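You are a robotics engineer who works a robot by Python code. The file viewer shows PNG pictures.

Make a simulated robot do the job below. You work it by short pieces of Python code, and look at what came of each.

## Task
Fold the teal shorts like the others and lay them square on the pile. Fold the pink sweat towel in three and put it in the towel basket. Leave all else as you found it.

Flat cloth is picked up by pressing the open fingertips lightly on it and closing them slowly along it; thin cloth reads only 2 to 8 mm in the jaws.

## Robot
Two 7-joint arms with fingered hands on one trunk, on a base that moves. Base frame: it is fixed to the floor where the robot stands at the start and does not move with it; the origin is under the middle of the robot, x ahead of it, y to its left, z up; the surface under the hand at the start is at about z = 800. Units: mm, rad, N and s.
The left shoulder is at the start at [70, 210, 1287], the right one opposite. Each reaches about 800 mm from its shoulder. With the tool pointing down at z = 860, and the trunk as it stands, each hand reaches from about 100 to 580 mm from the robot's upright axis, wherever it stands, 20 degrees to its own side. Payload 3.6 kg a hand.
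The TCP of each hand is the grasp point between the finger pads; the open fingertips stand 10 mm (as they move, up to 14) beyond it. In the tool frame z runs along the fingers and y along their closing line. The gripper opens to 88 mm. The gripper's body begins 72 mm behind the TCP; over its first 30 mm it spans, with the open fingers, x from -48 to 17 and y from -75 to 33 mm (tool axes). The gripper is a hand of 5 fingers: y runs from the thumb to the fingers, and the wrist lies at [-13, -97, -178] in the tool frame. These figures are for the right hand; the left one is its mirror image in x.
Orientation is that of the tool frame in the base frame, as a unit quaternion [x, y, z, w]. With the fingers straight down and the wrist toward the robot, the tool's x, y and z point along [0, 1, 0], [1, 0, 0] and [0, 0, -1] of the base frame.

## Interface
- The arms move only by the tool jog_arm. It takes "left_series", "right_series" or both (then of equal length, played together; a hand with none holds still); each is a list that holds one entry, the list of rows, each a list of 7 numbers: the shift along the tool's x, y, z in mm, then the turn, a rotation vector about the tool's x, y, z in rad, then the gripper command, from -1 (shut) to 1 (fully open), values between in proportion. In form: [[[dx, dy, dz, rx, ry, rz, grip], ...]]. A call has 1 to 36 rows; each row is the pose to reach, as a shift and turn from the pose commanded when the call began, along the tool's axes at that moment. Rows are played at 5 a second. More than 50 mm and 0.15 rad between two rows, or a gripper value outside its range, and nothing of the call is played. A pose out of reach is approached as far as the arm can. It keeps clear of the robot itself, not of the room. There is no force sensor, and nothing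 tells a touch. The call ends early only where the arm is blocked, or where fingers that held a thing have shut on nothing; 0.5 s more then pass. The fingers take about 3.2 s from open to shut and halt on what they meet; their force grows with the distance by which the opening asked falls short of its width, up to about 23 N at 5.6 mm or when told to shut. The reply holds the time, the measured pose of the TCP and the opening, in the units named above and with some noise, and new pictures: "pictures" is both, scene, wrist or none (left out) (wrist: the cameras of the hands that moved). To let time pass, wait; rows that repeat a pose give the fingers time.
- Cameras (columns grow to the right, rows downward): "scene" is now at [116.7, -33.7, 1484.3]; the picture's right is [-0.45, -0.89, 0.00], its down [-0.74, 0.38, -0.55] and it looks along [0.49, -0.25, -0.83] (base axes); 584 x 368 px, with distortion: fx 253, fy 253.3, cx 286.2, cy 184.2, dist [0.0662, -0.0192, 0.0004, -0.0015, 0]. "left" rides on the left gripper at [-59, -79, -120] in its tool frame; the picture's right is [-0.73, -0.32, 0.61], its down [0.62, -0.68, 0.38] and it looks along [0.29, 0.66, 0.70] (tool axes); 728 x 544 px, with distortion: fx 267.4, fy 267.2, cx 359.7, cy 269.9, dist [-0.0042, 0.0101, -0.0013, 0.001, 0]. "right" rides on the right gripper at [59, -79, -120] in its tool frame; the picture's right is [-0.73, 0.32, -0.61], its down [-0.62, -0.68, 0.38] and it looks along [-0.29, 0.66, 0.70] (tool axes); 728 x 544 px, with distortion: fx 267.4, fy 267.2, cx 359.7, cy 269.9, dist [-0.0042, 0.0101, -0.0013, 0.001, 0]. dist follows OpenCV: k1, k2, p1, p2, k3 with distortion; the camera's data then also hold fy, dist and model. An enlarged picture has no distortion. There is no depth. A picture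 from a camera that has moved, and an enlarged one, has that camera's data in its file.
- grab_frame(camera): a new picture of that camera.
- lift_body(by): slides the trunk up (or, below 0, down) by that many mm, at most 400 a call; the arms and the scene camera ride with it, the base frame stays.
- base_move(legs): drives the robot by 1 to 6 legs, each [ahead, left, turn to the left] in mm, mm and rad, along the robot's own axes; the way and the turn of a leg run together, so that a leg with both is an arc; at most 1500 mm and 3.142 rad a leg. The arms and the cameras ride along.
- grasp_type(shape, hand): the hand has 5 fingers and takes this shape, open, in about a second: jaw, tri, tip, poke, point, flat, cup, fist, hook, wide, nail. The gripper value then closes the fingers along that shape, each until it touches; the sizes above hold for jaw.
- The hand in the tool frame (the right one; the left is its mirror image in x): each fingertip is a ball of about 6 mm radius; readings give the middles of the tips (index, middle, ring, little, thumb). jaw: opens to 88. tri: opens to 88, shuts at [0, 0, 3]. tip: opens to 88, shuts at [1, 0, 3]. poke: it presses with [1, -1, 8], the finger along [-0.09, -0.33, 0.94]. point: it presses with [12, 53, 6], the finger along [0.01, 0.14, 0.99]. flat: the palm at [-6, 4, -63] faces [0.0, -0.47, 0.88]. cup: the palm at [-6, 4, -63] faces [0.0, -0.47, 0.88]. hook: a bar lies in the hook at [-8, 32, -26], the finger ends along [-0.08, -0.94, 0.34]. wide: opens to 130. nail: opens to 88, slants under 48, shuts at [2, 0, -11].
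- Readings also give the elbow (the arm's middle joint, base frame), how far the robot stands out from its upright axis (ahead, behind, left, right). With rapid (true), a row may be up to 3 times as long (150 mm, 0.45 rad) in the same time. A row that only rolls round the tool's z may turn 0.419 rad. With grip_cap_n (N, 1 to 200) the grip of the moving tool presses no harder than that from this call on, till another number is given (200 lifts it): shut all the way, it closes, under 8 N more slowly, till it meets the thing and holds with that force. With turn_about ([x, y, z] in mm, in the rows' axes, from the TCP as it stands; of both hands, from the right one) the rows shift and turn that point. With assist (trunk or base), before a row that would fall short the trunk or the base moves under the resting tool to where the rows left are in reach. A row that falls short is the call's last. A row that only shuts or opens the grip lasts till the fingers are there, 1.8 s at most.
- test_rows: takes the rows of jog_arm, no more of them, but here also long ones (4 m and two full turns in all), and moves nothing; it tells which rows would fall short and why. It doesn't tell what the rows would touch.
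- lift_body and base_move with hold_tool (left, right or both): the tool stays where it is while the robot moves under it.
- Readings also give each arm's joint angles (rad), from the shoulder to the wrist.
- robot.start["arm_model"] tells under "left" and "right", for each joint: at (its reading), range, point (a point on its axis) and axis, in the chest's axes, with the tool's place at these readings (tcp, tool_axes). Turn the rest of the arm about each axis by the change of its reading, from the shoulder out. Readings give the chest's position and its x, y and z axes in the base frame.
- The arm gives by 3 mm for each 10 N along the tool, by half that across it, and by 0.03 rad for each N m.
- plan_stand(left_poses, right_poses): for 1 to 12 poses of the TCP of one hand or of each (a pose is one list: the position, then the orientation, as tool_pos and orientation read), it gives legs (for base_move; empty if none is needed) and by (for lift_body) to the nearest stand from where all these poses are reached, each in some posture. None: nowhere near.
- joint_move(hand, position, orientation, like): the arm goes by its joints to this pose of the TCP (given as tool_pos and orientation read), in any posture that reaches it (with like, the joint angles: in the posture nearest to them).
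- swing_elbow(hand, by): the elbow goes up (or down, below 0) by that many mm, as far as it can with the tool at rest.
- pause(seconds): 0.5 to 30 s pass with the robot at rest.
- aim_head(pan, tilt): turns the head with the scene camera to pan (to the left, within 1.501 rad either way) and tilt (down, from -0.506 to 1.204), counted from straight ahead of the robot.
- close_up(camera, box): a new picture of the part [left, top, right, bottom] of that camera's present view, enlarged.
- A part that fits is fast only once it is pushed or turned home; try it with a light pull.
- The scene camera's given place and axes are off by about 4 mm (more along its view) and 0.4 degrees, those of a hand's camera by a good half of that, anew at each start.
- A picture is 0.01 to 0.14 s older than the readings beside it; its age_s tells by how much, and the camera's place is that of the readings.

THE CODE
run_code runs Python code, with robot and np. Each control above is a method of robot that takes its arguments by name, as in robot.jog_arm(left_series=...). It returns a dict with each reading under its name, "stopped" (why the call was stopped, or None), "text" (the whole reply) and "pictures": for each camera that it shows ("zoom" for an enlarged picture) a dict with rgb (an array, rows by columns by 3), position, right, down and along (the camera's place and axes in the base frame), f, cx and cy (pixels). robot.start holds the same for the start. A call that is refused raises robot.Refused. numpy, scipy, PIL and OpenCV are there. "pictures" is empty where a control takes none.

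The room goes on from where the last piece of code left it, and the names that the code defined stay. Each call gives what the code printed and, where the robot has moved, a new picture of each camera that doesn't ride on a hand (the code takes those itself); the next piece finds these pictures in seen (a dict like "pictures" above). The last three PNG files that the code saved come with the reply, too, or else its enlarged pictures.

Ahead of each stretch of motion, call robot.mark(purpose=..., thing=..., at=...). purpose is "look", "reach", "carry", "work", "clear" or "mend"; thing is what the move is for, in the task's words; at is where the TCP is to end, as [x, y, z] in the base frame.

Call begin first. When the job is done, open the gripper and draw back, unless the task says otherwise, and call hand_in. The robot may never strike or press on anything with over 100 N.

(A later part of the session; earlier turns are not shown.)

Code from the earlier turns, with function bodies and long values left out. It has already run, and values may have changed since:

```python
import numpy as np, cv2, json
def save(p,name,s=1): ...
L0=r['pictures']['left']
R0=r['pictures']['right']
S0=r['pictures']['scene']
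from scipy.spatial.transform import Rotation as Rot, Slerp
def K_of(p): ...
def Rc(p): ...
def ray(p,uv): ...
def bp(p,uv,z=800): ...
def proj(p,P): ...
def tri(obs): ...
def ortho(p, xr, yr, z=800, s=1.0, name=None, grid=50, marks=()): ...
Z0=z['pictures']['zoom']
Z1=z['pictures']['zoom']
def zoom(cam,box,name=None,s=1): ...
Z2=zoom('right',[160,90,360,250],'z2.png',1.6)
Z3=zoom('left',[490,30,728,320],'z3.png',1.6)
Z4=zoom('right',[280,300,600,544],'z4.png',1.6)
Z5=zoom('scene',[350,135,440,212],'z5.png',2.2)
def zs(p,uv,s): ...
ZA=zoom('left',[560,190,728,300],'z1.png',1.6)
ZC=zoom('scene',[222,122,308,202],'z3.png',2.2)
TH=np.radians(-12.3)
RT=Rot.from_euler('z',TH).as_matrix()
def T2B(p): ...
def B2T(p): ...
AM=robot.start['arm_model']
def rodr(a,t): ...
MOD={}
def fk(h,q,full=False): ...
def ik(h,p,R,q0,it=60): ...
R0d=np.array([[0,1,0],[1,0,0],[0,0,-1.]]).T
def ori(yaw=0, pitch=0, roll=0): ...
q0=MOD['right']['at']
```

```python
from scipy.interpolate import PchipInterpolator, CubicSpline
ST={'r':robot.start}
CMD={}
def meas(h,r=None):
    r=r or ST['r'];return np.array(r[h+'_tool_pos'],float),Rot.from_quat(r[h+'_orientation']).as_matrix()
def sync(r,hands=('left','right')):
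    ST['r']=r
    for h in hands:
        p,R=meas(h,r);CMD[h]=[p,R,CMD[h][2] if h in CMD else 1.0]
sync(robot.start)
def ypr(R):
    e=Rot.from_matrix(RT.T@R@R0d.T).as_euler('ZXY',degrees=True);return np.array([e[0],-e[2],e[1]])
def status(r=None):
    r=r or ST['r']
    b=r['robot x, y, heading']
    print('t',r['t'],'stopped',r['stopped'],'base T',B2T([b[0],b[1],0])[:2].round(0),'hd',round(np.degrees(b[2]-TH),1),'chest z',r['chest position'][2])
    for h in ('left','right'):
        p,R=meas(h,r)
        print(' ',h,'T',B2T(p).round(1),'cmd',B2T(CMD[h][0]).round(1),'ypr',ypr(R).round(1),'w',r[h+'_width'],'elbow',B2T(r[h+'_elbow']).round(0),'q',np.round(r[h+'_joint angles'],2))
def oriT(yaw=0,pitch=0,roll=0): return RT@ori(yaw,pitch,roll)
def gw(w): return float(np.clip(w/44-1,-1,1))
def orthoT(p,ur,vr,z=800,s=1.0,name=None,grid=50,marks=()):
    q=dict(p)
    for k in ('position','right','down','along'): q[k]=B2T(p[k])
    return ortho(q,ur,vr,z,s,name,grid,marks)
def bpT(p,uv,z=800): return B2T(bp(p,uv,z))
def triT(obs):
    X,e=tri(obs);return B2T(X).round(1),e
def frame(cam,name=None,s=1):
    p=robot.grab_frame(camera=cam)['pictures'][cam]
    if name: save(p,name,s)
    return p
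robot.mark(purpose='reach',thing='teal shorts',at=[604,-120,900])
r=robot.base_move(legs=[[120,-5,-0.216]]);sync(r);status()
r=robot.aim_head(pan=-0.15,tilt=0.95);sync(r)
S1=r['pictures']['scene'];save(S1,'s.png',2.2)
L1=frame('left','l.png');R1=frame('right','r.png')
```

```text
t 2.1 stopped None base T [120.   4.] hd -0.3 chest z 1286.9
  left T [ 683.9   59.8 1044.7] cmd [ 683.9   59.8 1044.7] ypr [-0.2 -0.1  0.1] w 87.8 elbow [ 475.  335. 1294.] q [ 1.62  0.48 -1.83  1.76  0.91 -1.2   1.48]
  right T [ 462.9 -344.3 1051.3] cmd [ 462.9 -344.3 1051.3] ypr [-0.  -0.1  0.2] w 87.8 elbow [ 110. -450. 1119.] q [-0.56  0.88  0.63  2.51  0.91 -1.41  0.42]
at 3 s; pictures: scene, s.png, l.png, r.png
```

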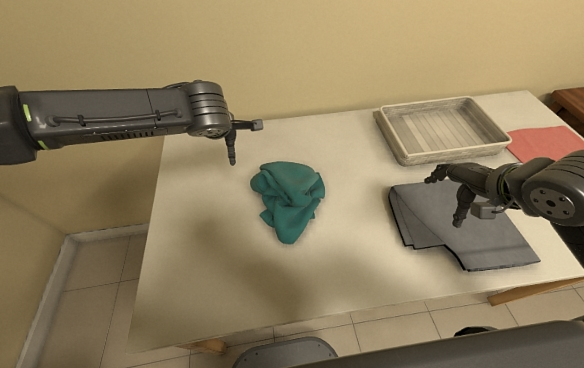

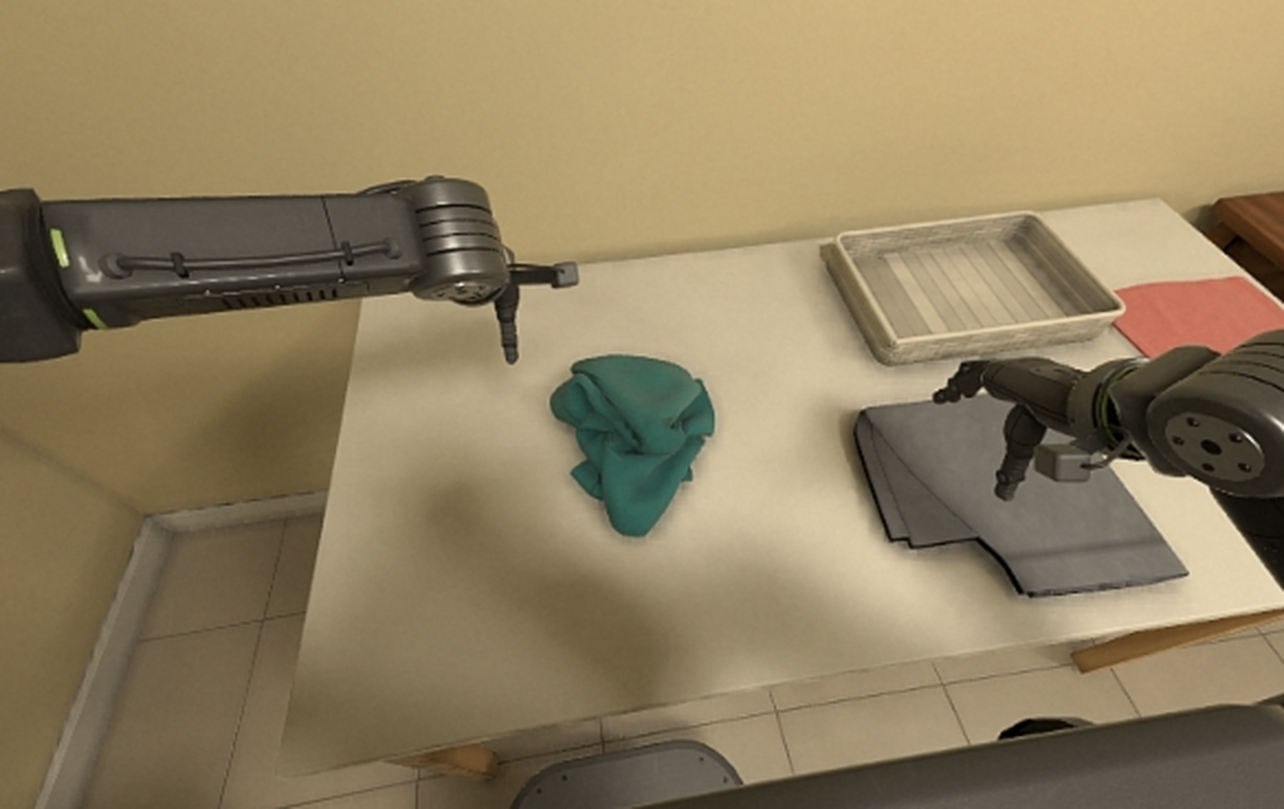

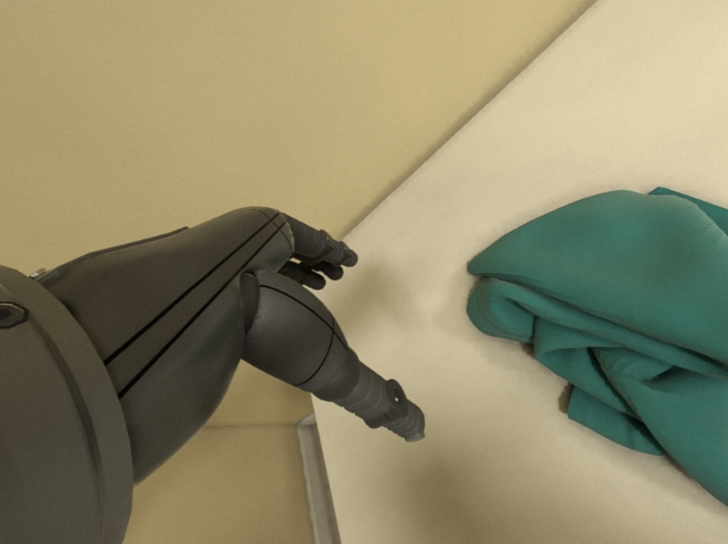

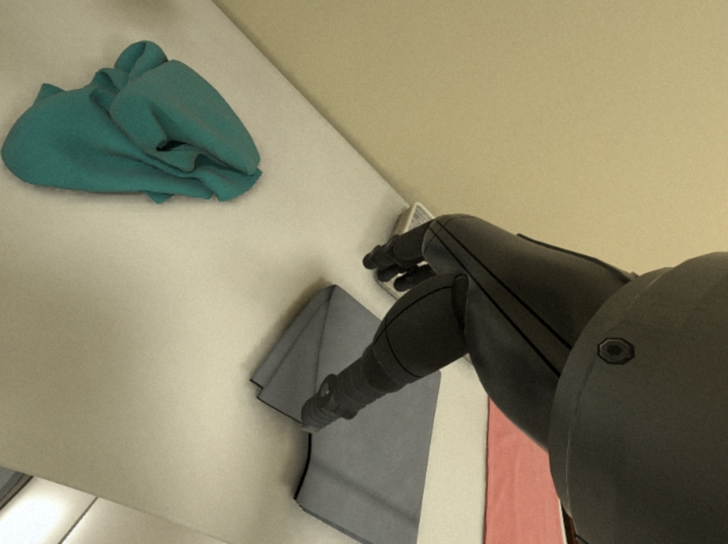

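```python
P1=zoom('scene',[380,165,550,280],'z1.png',2.2)
orthoT(P1,(330,720),(-760,-320),z=816,s=2.6,name='o1.png')
LA=zoom('left',[500,310,728,480],'z2.png',1.6)
```

```text
at 3 s; pictures: z1.png, o1.png, z2.png
```

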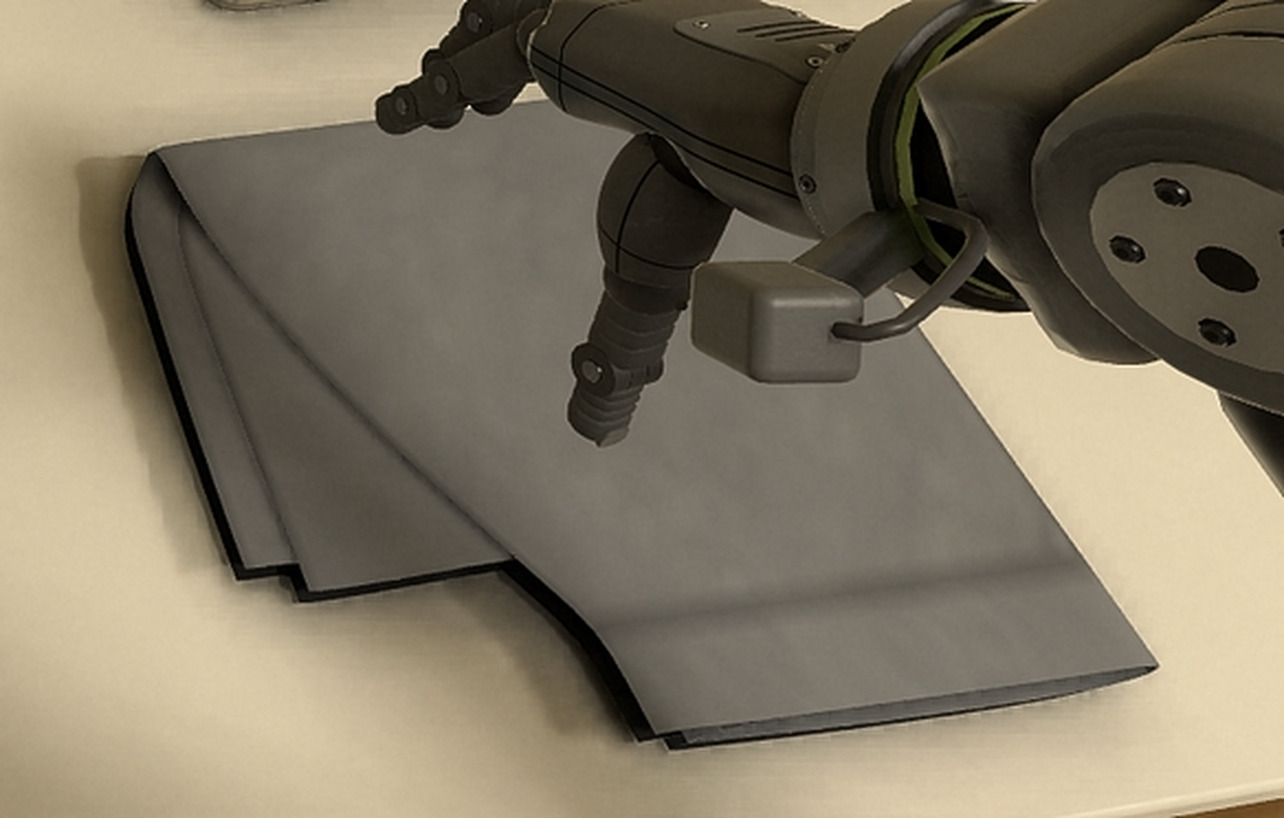

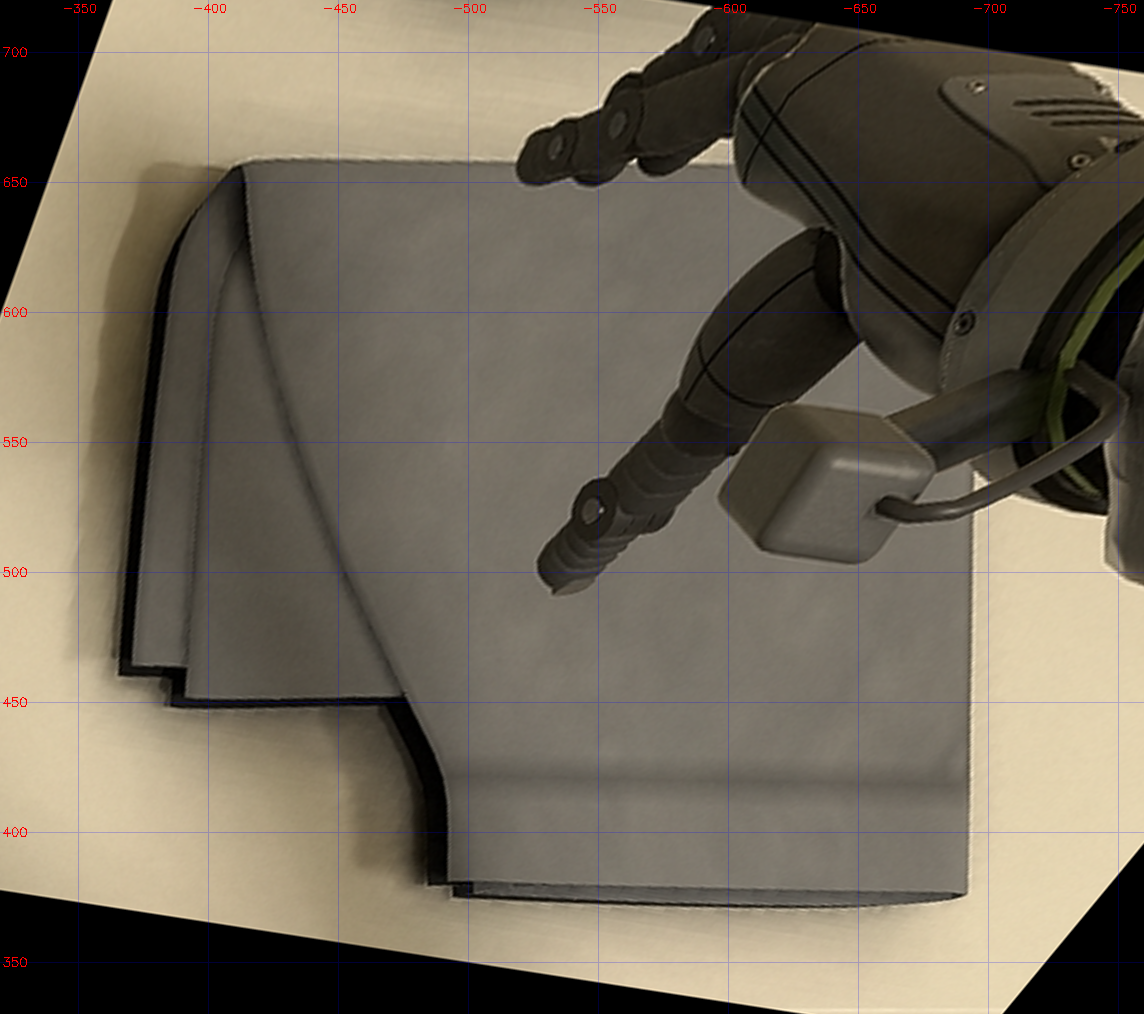

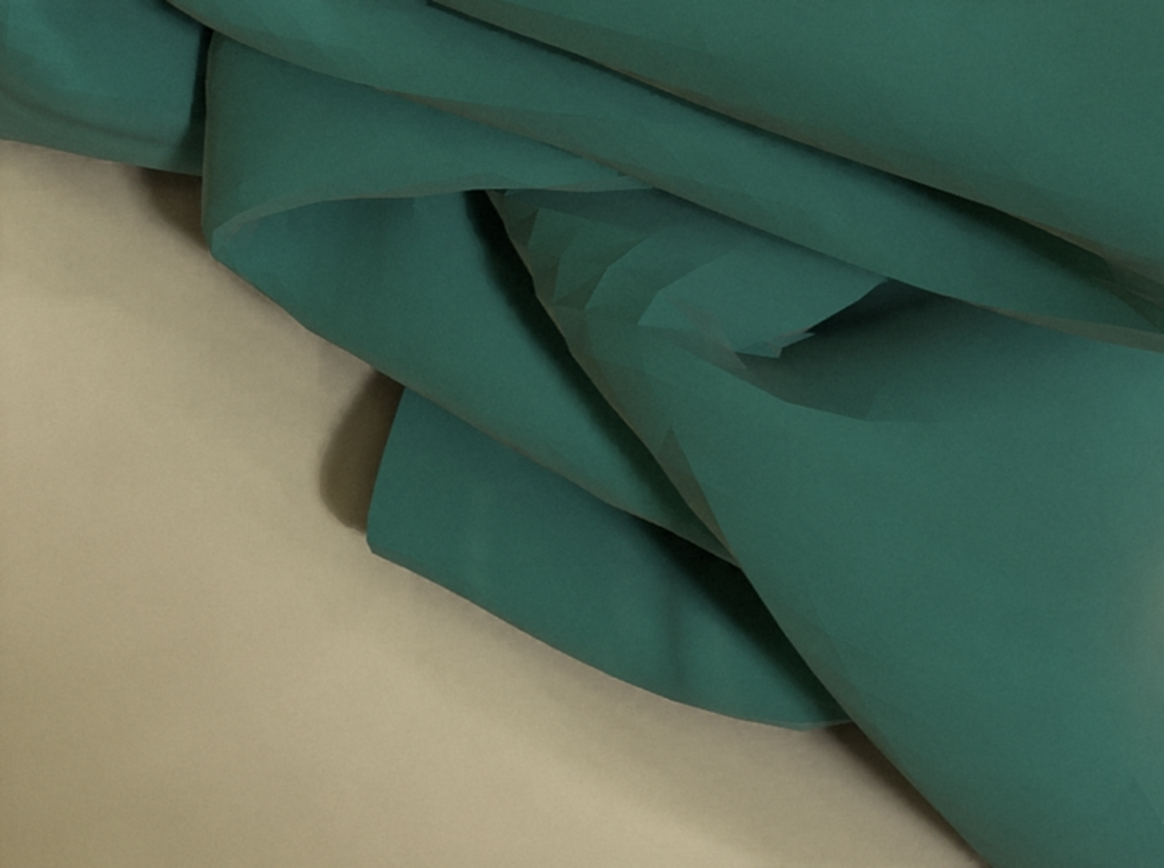

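```python
SA=zoom('scene',[245,155,335,250],'z1.png',2.2)
print('A',triT([zs(LA,(368,545),1.6),zs(ZA,(264,505),1.6),zs(ZC,(377,562),2.2),zs(Z2,(314,258),1.6)]))
print('A line',triT([zs(LA,(685,705),1.6),zs(ZA,(645,640),1.6)]))
print('tip2',triT([zs(LA,(214,250),1.6),zs(ZA,(136,160),1.6)]))
orthoT(LA,(500,720),(-120,80),z=812,s=4,name='o1.png',grid=20)
orthoT(SA,(480,860),(-240,80),z=812,s=2.6,name='o2.png',grid=20)
```

```text
A (array([613.8,  17.5, 819.8]), [0.8, 1.5, 2.7, 2.5])
A line (array([577.6,  -5.5, 818.7]), [0.5, 0.5])
tip2 (array([662.1,   4.7, 840.4]), [0.3, 0.3])
at 3 s; pictures: z1.png, o1.png, o2.png
```

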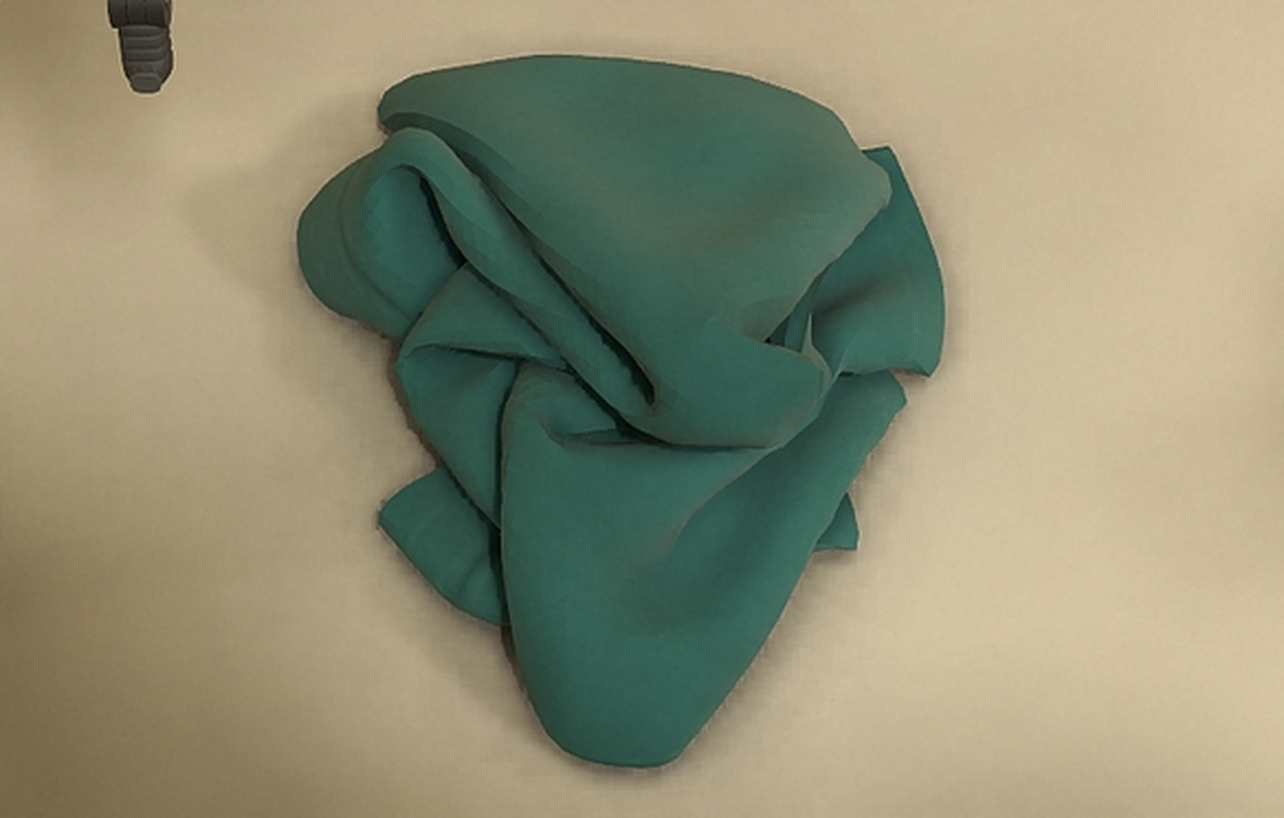

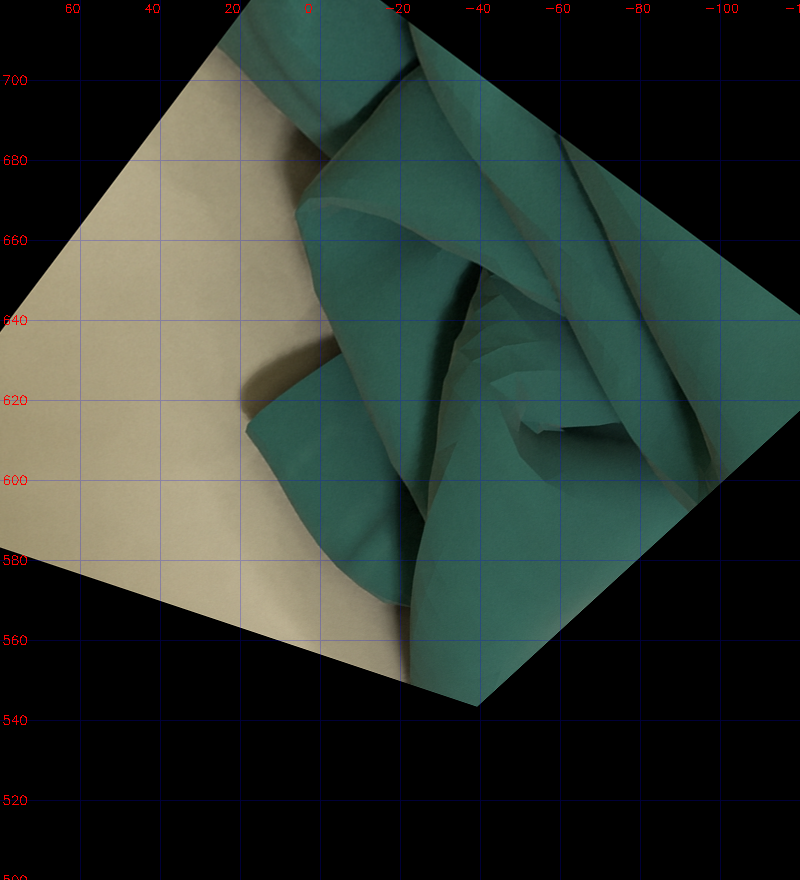

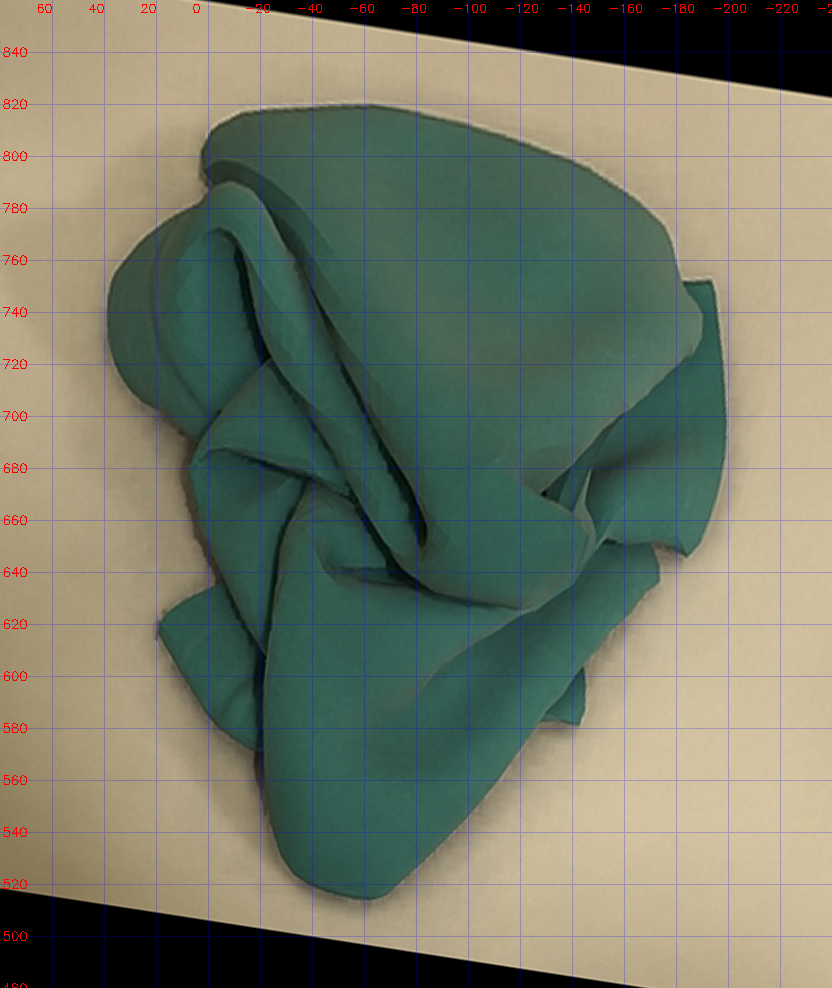

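```python
def prof(n,ease=(True,True),m=3):
    v=np.ones(n)
    for i in range(min(m,n)):
        if ease[0]: v[i]=min(v[i],(i+1)/(m+1))
        if ease[1]: v[n-1-i]=min(v[n-1-i],(i+0.7)/(m+1))
    return np.cumsum(v)/v.sum()
class Path:
    # keys: (posT, R or None, grip or None); starts from the commanded pose
    def __init__(s,h,keys,ts=None):
        P=[CMD[h][0]];Rs=[CMD[h][1]];G=[CMD[h][2]]
        for k in keys:
            P.append(T2B(k[0]));Rs.append(k[1] if len(k)>1 and k[1] is not None else Rs[-1]);G.append(k[2] if len(k)>2 and k[2] is not None else G[-1])
        P=np.array(P);RR=Rot.from_matrix(np.array(Rs))
        if ts is None:
            d=np.maximum(np.linalg.norm(np.diff(P,axis=0),axis=1),(RR[1:]*RR[:-1].inv()).magnitude()*330)+1e-3
            ts=np.r_[0,np.cumsum(d)]
        else: ts=np.r_[0,ts]
        ts=ts/ts[-1];s.ts=ts
        s.p=PchipInterpolator(ts,P);s.R=Slerp(ts,RR);s.g=lambda t:np.interp(t,ts,G)
    def at(s,t):
        t=np.clip(t,0,1);return s.p(t),s.R(t).as_matrix(),s.g(t)
def rows_of(h,P,Rs,G):
    p0,R0_,_=CMD[h]
    return [[*(R0_.T@(p-p0)),*Rot.from_matrix(R0_.T@R).as_rotvec(),float(np.clip(g,-1,1))] for p,R,g in zip(P,Rs,G)]
def plan(left=None,right=None,step=42,rstep=0.13,nmin=1,ease=(True,True),ts=None,hold=0):
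    paths={h:Path(h,k,ts) for h,k in (('left',left),('right',right)) if k}
    for n in range(nmin,200):
        t=np.r_[0,prof(n,ease)];ok=True
        for h,pa in paths.items():
            P,Rs,G=pa.at(t);RR=Rot.from_matrix(Rs)
            if np.linalg.norm(np.diff(P,axis=0),axis=1).max()>step or (RR[1:]*RR[:-1].inv()).magnitude().max()>rstep: ok=False
        if ok: break
    t=np.r_[t[1:],np.ones(hold)]
    return {h:pa.at(t) for h,pa in paths.items()}
def test(pl):
    n=len(list(pl.values())[0][0]);idx=np.unique(np.linspace(0,n-1,min(n,36)).round().astype(int))
    kw={h+'_series':[[[float(x) for x in r] for r in rows_of(h,P[idx],Rs[idx],G[idx])]] for h,(P,Rs,G) in pl.items()}
    r=robot.test_rows(**kw);print(n,'rows:',r['text'][:900]);return r
def play(pl,**kw):
    n=len(list(pl.values())[0][0]);k=int(np.ceil(n/36));cuts=np.linspace(0,n,k+1).round().astype(int)
    for a,b in zip(cuts[:-1],cuts[1:]):
        args={h+'_series':[[[float(x) for x in r] for r in rows_of(h,P[a:b],Rs[a:b],G[a:b])]] for h,(P,Rs,G) in pl.items()}
        r=robot.jog_arm(**args,**kw);ST['r']=r
        for h,(P,Rs,G) in pl.items(): CMD[h]=[P[b-1],Rs[b-1],float(G[b-1])]
        bad=[h for h in pl if np.linalg.norm(meas(h,r)[0]-CMD[h][0])>12]
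        if r['stopped'] or bad:
            print('!!',r['stopped'],bad,r['text'][:500]);status(r);sync(r,list(pl));return r
    return r
def go(left=None,right=None,step=42,rstep=0.13,nmin=1,ease=(True,True),ts=None,hold=0,**kw):
    r=play(plan(left,right,step,rstep,nmin,ease,ts,hold),**kw);status(r);return r
def mark(purpose,thing,atT): robot.mark(purpose=purpose,thing=thing,at=[float(round(x)) for x in T2B(atT)])
def curT(h): return B2T(CMD[h][0])
def tipsT(h,r=None):
    r=r or ST['r'];p,R=meas(h,r);return B2T(p+np.array(r[h+'_fingertips'])@R.T).round(1)
RA=oriT(25,0)
pl=plan(left=[((607,3,865),RA,gw(52)),((607,3,810),RA,gw(52))]);test(pl)
```

```text
10 rows: every row is in reach
left fingertips at the last pose, as now bent (base frame): [[642.0, -119.0, 809.0], [640.0, -105.0, 808.0], [637.0, -92.0, 811.0], [632.0, -80.0, 827.0], [544.0, -136.0, 810.0]]
at 3 s; pictures: scene
```

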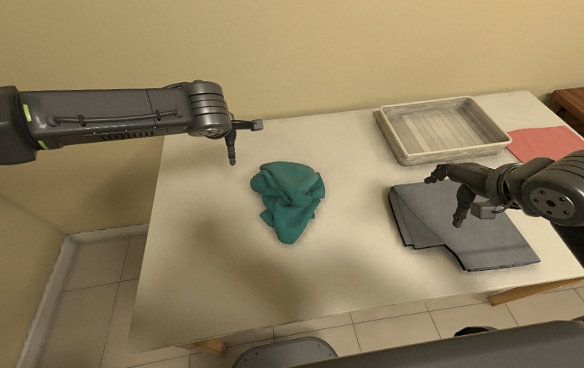

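```python
mark('reach','teal shorts',(607,3,810))
r=go(left=[((607,4,862),RA,gw(54))])
print(tipsT('left'),r['left_fingertips'])
L2=frame('left','l.png',1.5)
```

```text
t 6.3 stopped None base T [120.   4.] hd -0.3 chest z 1287.0
  left T [606.2   4.7 862.4] cmd [607.   4. 862.] ypr [24.8  0.   0.2] w 53.6 elbow [ 485.  220. 1201.] q [ 1.34  0.09 -2.11  1.53  0.73 -1.37  2.24]
  right T [ 463.8 -344.7 1051. ] cmd [ 463.8 -344.6 1051. ] ypr [-0.  -0.2  0.1] w 87.8 elbow [ 111. -450. 1119.] q [-0.56  0.88  0.63  2.51  0.9  -1.41  0.42]
[[638.9  13.9 859.5]
 [631.8  27.7 859.5]
 [627.3  39.6 862.7]
 [623.6  51.  871.2]
 [576.   -8.9 858.8]] [[-5.3, 33.5, 2.9], [10.2, 32.9, 2.9], [22.9, 33.8, -0.2], [34.8, 35.2, -8.7], [0.4, -33.1, 3.6]]
at 6 s; pictures: scene, l.png
```

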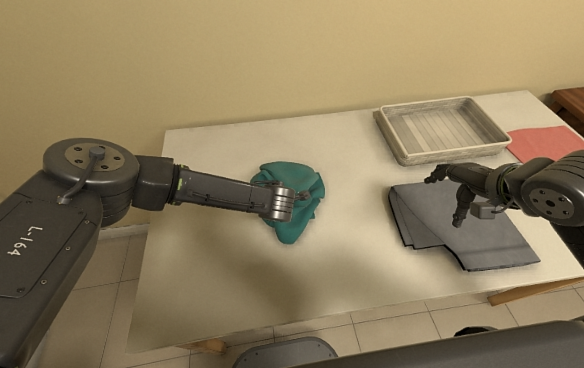

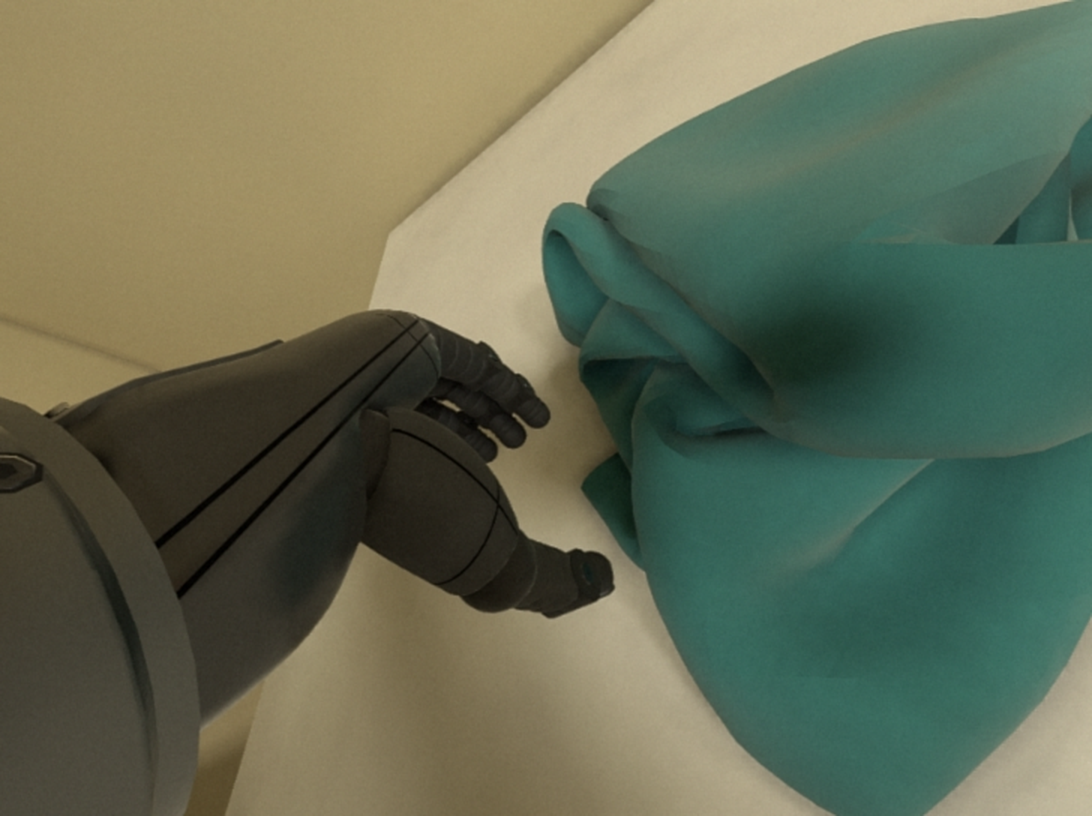

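```python
r=go(left=[((609,1,835),),((609,-1,811),)],step=20)
print(tipsT('left'))
L3=frame('left');z=zoom('left',[260,220,500,440],'l.png',1.5)
```

```text
t 7.5 stopped None base T [120.   4.] hd -0.3 chest z 1287.4
  left T [6.080e+02 3.000e-01 8.118e+02] cmd [609.  -1. 811.] ypr [24.8 -0.1  0.2] w 54.0 elbow [ 473.  201. 1169.] q [ 1.23  0.03 -2.15  1.35  0.68 -1.28  2.24]
  right T [ 463.8 -344.6 1051. ] cmd [ 463.8 -344.6 1051. ] ypr [-0.  -0.2  0.1] w 87.8 elbow [ 111. -450. 1120.] q [-0.56  0.88  0.63  2.51  0.9  -1.41  0.42]
[[640.6   9.6 808.8]
 [633.6  23.4 808.8]
 [629.1  35.3 812. ]
 [625.4  46.7 820.5]
 [577.  -13.3 809.3]]
at 7 s; pictures: scene, l.png
```

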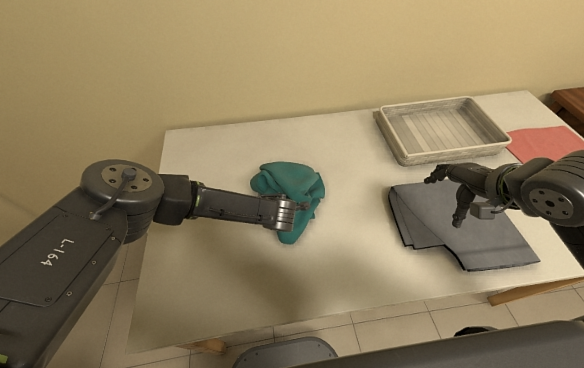

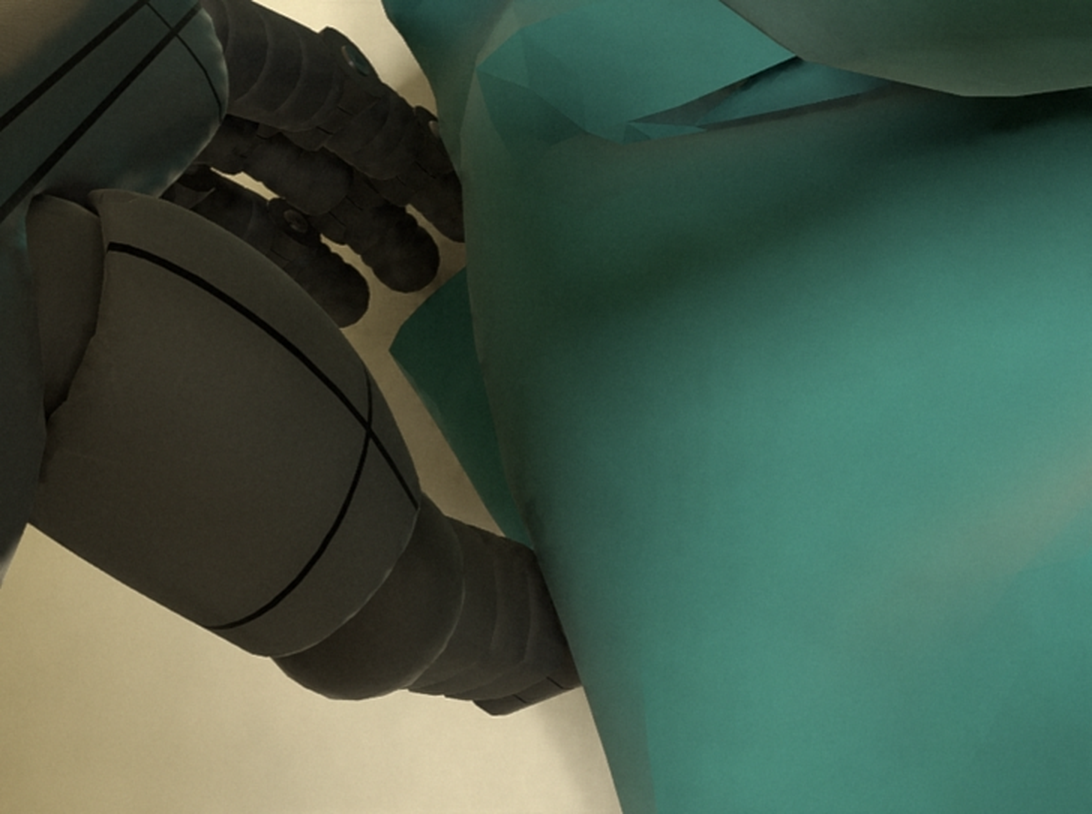

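```python
def grip(h,gs,**kw):
    hs=[h] if isinstance(h,str) else h
    pl={k:(np.array([CMD[k][0]]*len(gs)),np.array([CMD[k][1]]*len(gs)),np.array(gs,float)) for k in hs}
    r=play(pl,**kw);status(r);return r
np.set_printoptions(suppress=True,linewidth=160)
r=go(left=[((609,-1,808.5),)])
print(tipsT('left'))
r=grip('left',[gw(25),-1])
print(tipsT('left'))
z=zoom('left',[260,220,500,440],'l.png',1.5)
```

```text
t 7.9 stopped None base T [120.   4.] hd -0.3 chest z 1287.4
  left T [608.    0.4 810.5] cmd [609.   -1.  808.5] ypr [24.8 -0.1  0.2] w 54.0 elbow [ 473.  201. 1168.] q [ 1.22  0.03 -2.15  1.34  0.68 -1.27  2.24]
  right T [ 463.6 -344.7 1051.1] cmd [ 463.8 -344.6 1051. ] ypr [-0.  -0.1  0.2] w 87.8 elbow [ 111. -450. 1120.] q [-0.56  0.88  0.63  2.51  0.9  -1.41  0.42]
[[640.6   9.7 807.5]
 [633.5  23.5 807.5]
 [629.   35.4 810.7]
 [625.4  46.8 819.2]
 [576.9 -13.2 808. ]]
t 9.6 stopped None base T [120.   4.] hd -0.3 chest z 1287.4
  left T [608.4   0.  810.2] cmd [609.   -1.  808.5] ypr [24.6  0.   0.2] w 10.6 elbow [ 472.  200. 1167.] q [ 1.22  0.02 -2.15  1.34  0.68 -1.27  2.24]
  right T [ 463.7 -344.6 1051. ] cmd [ 463.8 -344.6 1051. ] ypr [-0.  -0.2  0.1] w 87.8 elbow [ 111. -450. 1120.] q [-0.56  0.88  0.63  2.51  0.9  -1.41  0.42]
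[[618.1   1.4 807.1]
 [612.9  12.  807.6]
 [603.5  22.9 810. ]
 [600.4  35.7 820.6]
 [603.6  -2.3 811.7]]
at 10 s; pictures: scene, l.png
```

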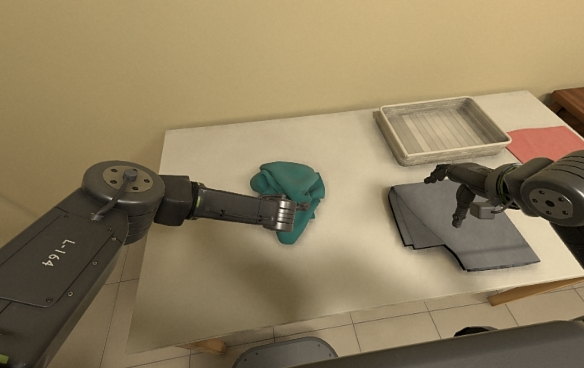

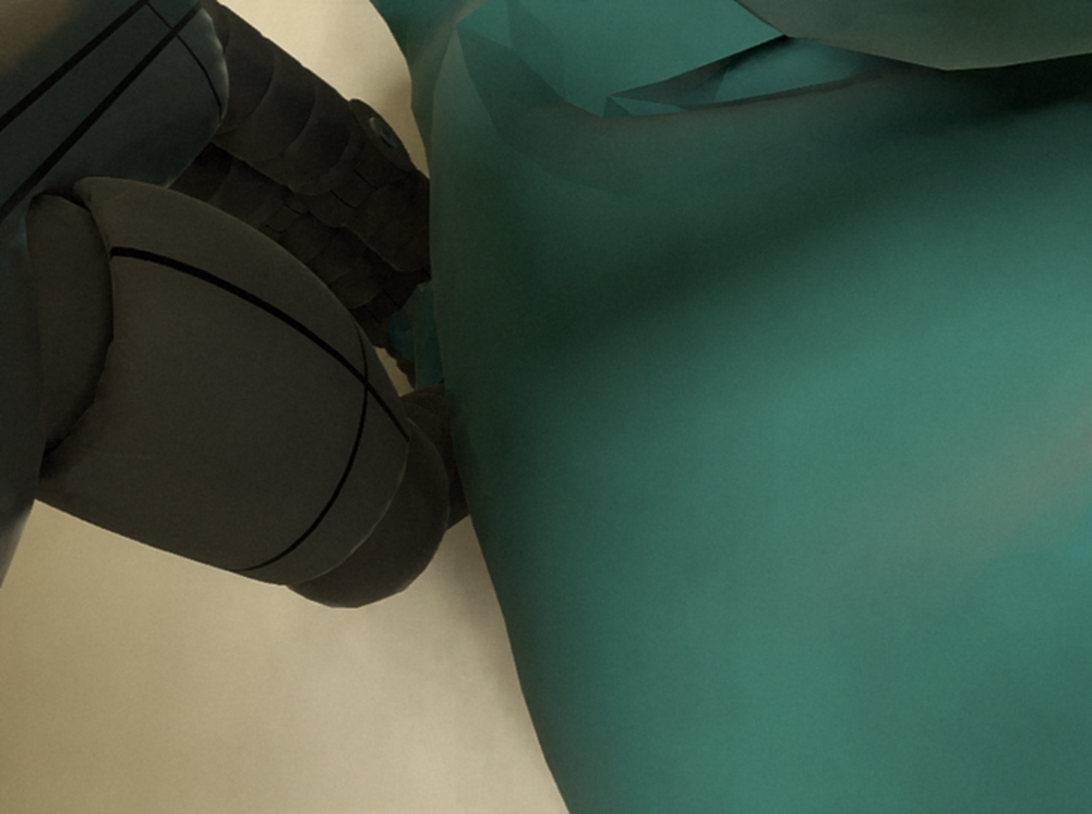

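```python
pl=plan(left=[((605,20,870),oriT(22,3)),((590,60,1100),oriT(5,25)),((580,70,1390),oriT(-15,60))],step=38);test(pl)
```

```text
19 rows: left hand would fall short: row 14, 15, 16, 17, 18, 19 (row 14: joint 4, 6 at its end (1 is at the shoulder); short by 37.0 mm and 0.087 rad; the last pose is in reach with the trunk moved by -50.0 mm; with assist the robot looks for a place from which the rows are in reach)
left fingertips at the last pose, as now bent (base frame): [[586.0, -59.0, 1397.0], [591.0, -49.0, 1396.0], [594.0, -35.0, 1394.0], [592.0, -19.0, 1400.0], [577.0, -53.0, 1387.0]]
at 10 s; pictures: scene
```

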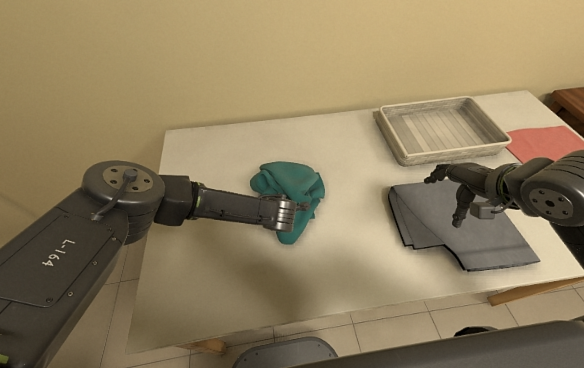

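```python
for end,o in [((660,40,1390),oriT(-30,50)),((640,20,1390),oriT(-45,45)),((680,60,1390),oriT(-20,55))]:
    pl=plan(left=[((607,15,870),oriT(22,3)),((630,35,1100),oriT(0,22)),(end,o)],step=38);print(end);test(pl)
```

```text
(660, 40, 1390)
19 rows: every row is in reach
left fingertips at the last pose, as now bent (base frame): [[657.0, -107.0, 1396.0], [664.0, -99.0, 1395.0], [671.0, -85.0, 1393.0], [674.0, -71.0, 1401.0], [649.0, -98.0, 1388.0]]
(640, 20, 1390)
19 rows: every row is in reach
left fingertips at the last pose, as now bent (base frame): [[632.0, -124.0, 1395.0], [641.0, -117.0, 1394.0], [650.0, -106.0, 1393.0], [657.0, -93.0, 1401.0], [626.0, -112.0, 1388.0]]
(680, 60, 1390)
19 rows: every row is in reach
left fingertips at the last pose, as now bent (base frame): [[682.0, -91.0, 1396.0], [687.0, -81.0, 1396.0], [691.0, -67.0, 1393.0], [691.0, -52.0, 1401.0], [673.0, -84.0, 1387.0]]
at 10 s; pictures: scene
```

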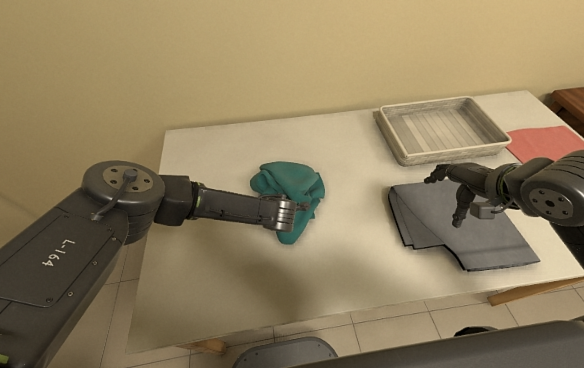

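```python
mark('work','teal shorts',(660,40,1390))
r=go(left=[((607,15,870),oriT(22,3)),((630,35,1100),oriT(0,22)),((660,40,1390),oriT(-30,50))],step=36)
S2=frame('scene','s.png',2.2);R2=frame('right','r.png',1.5);L4=frame('left','l.png',1.5)
```

```text
t 14.6 stopped None base T [120.   4.] hd -0.3 chest z 1287.0
  left T [ 659.6   41.5 1390.9] cmd [ 660.   40. 1390.] ypr [-30.   49.6  -0.1] w 0.8 elbow [ 353.  409. 1466.] q [ 2.46  0.75 -2.08  2.13  0.47 -0.64  1.78]
  right T [ 464.  -344.4 1051.1] cmd [ 463.8 -344.6 1051. ] ypr [-0.  -0.2  0.1] w 87.8 elbow [ 111. -450. 1119.] q [-0.56  0.88  0.63  2.51  0.9  -1.41  0.42]
at 16 s; pictures: scene, s.png, r.png, l.png
```

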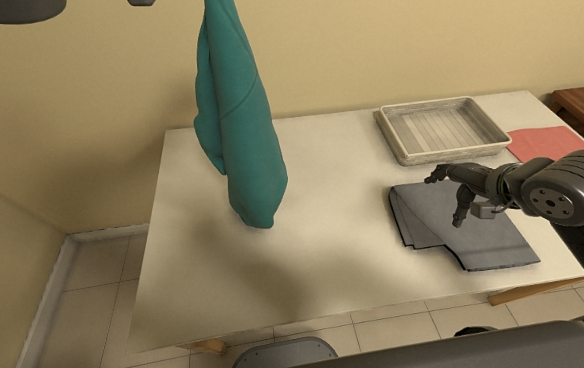

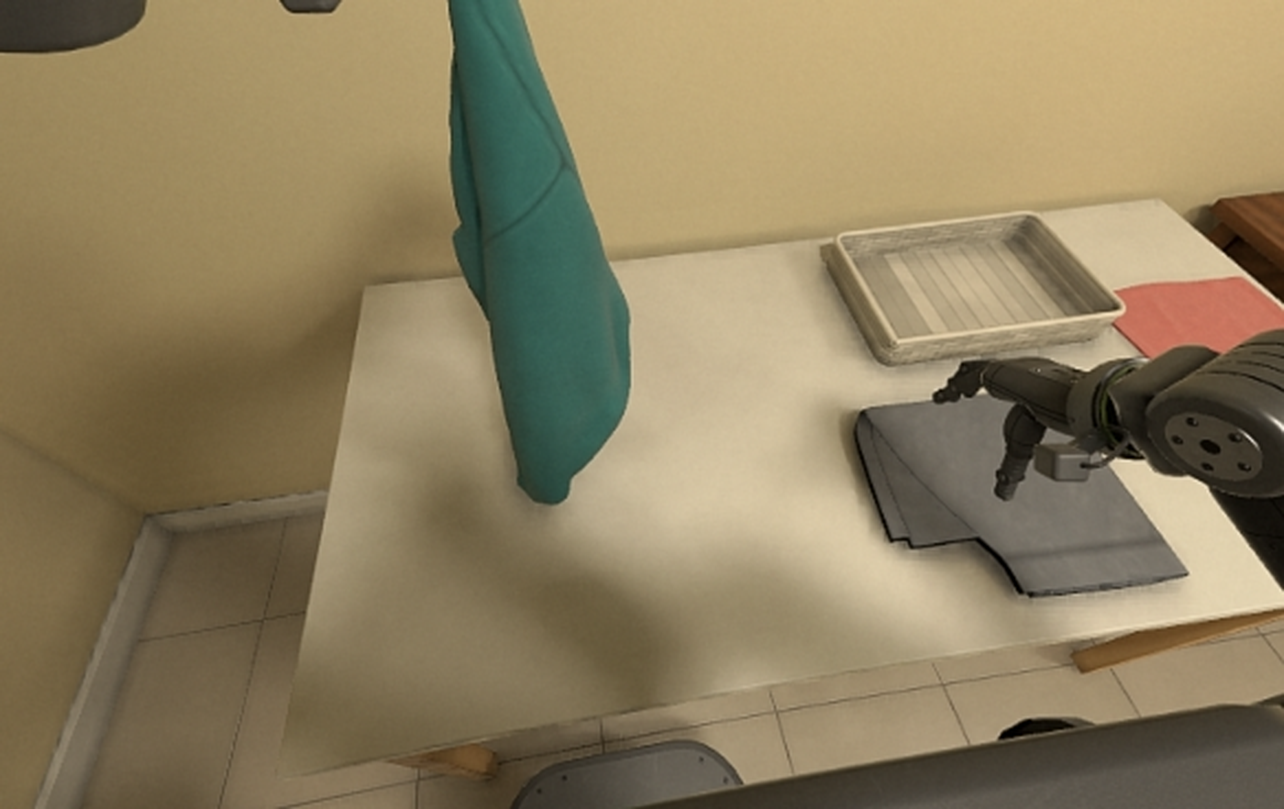

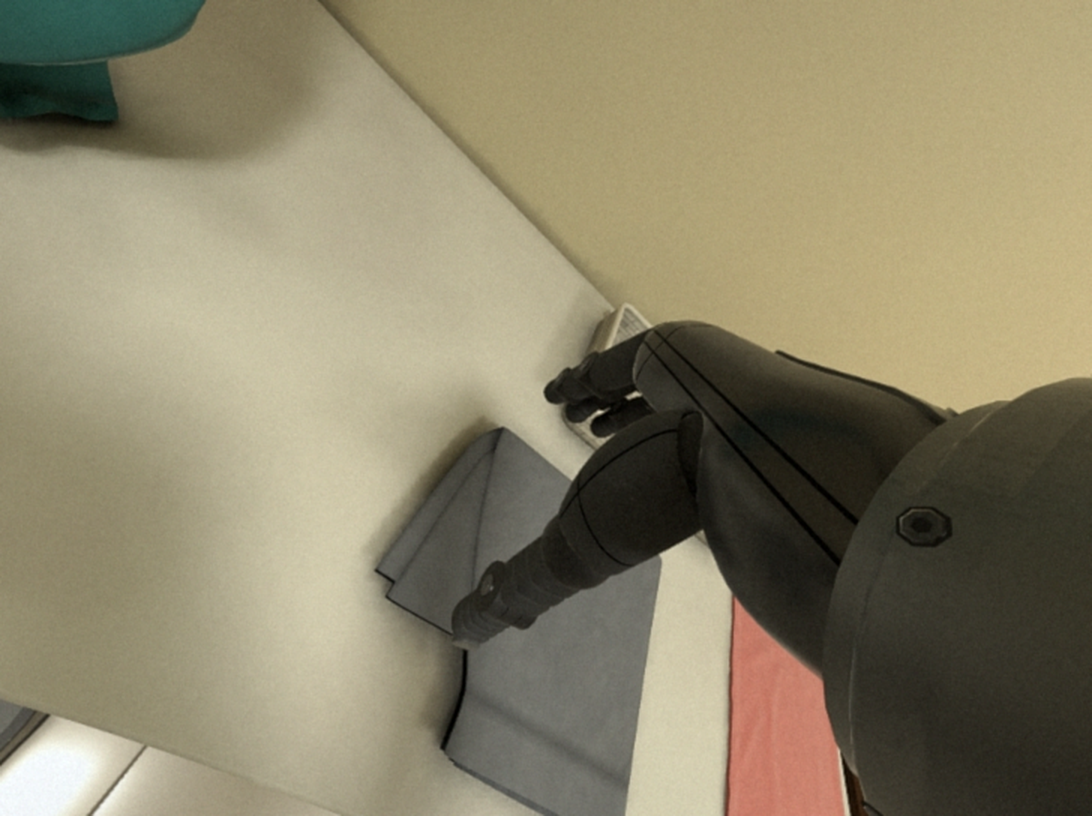

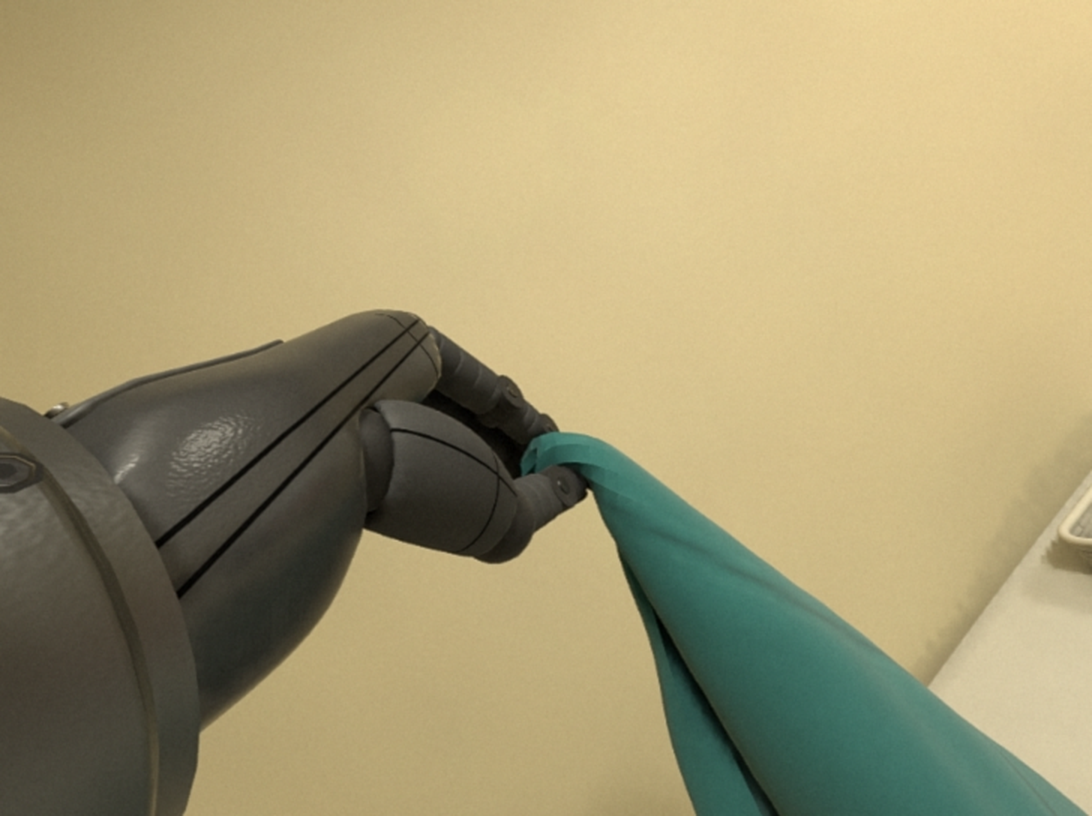

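```python
r=robot.pause(seconds=1.5);ST['r']=r
S2=frame('scene','s.png',2.2)
H1=zoom('scene',[170,0,330,125],'z1.png',2.2)
H2=zoom('scene',[170,110,330,240],'z2.png',2.2)
```

```text
at 21 s; pictures: scene, s.png, z1.png, z2.png
```

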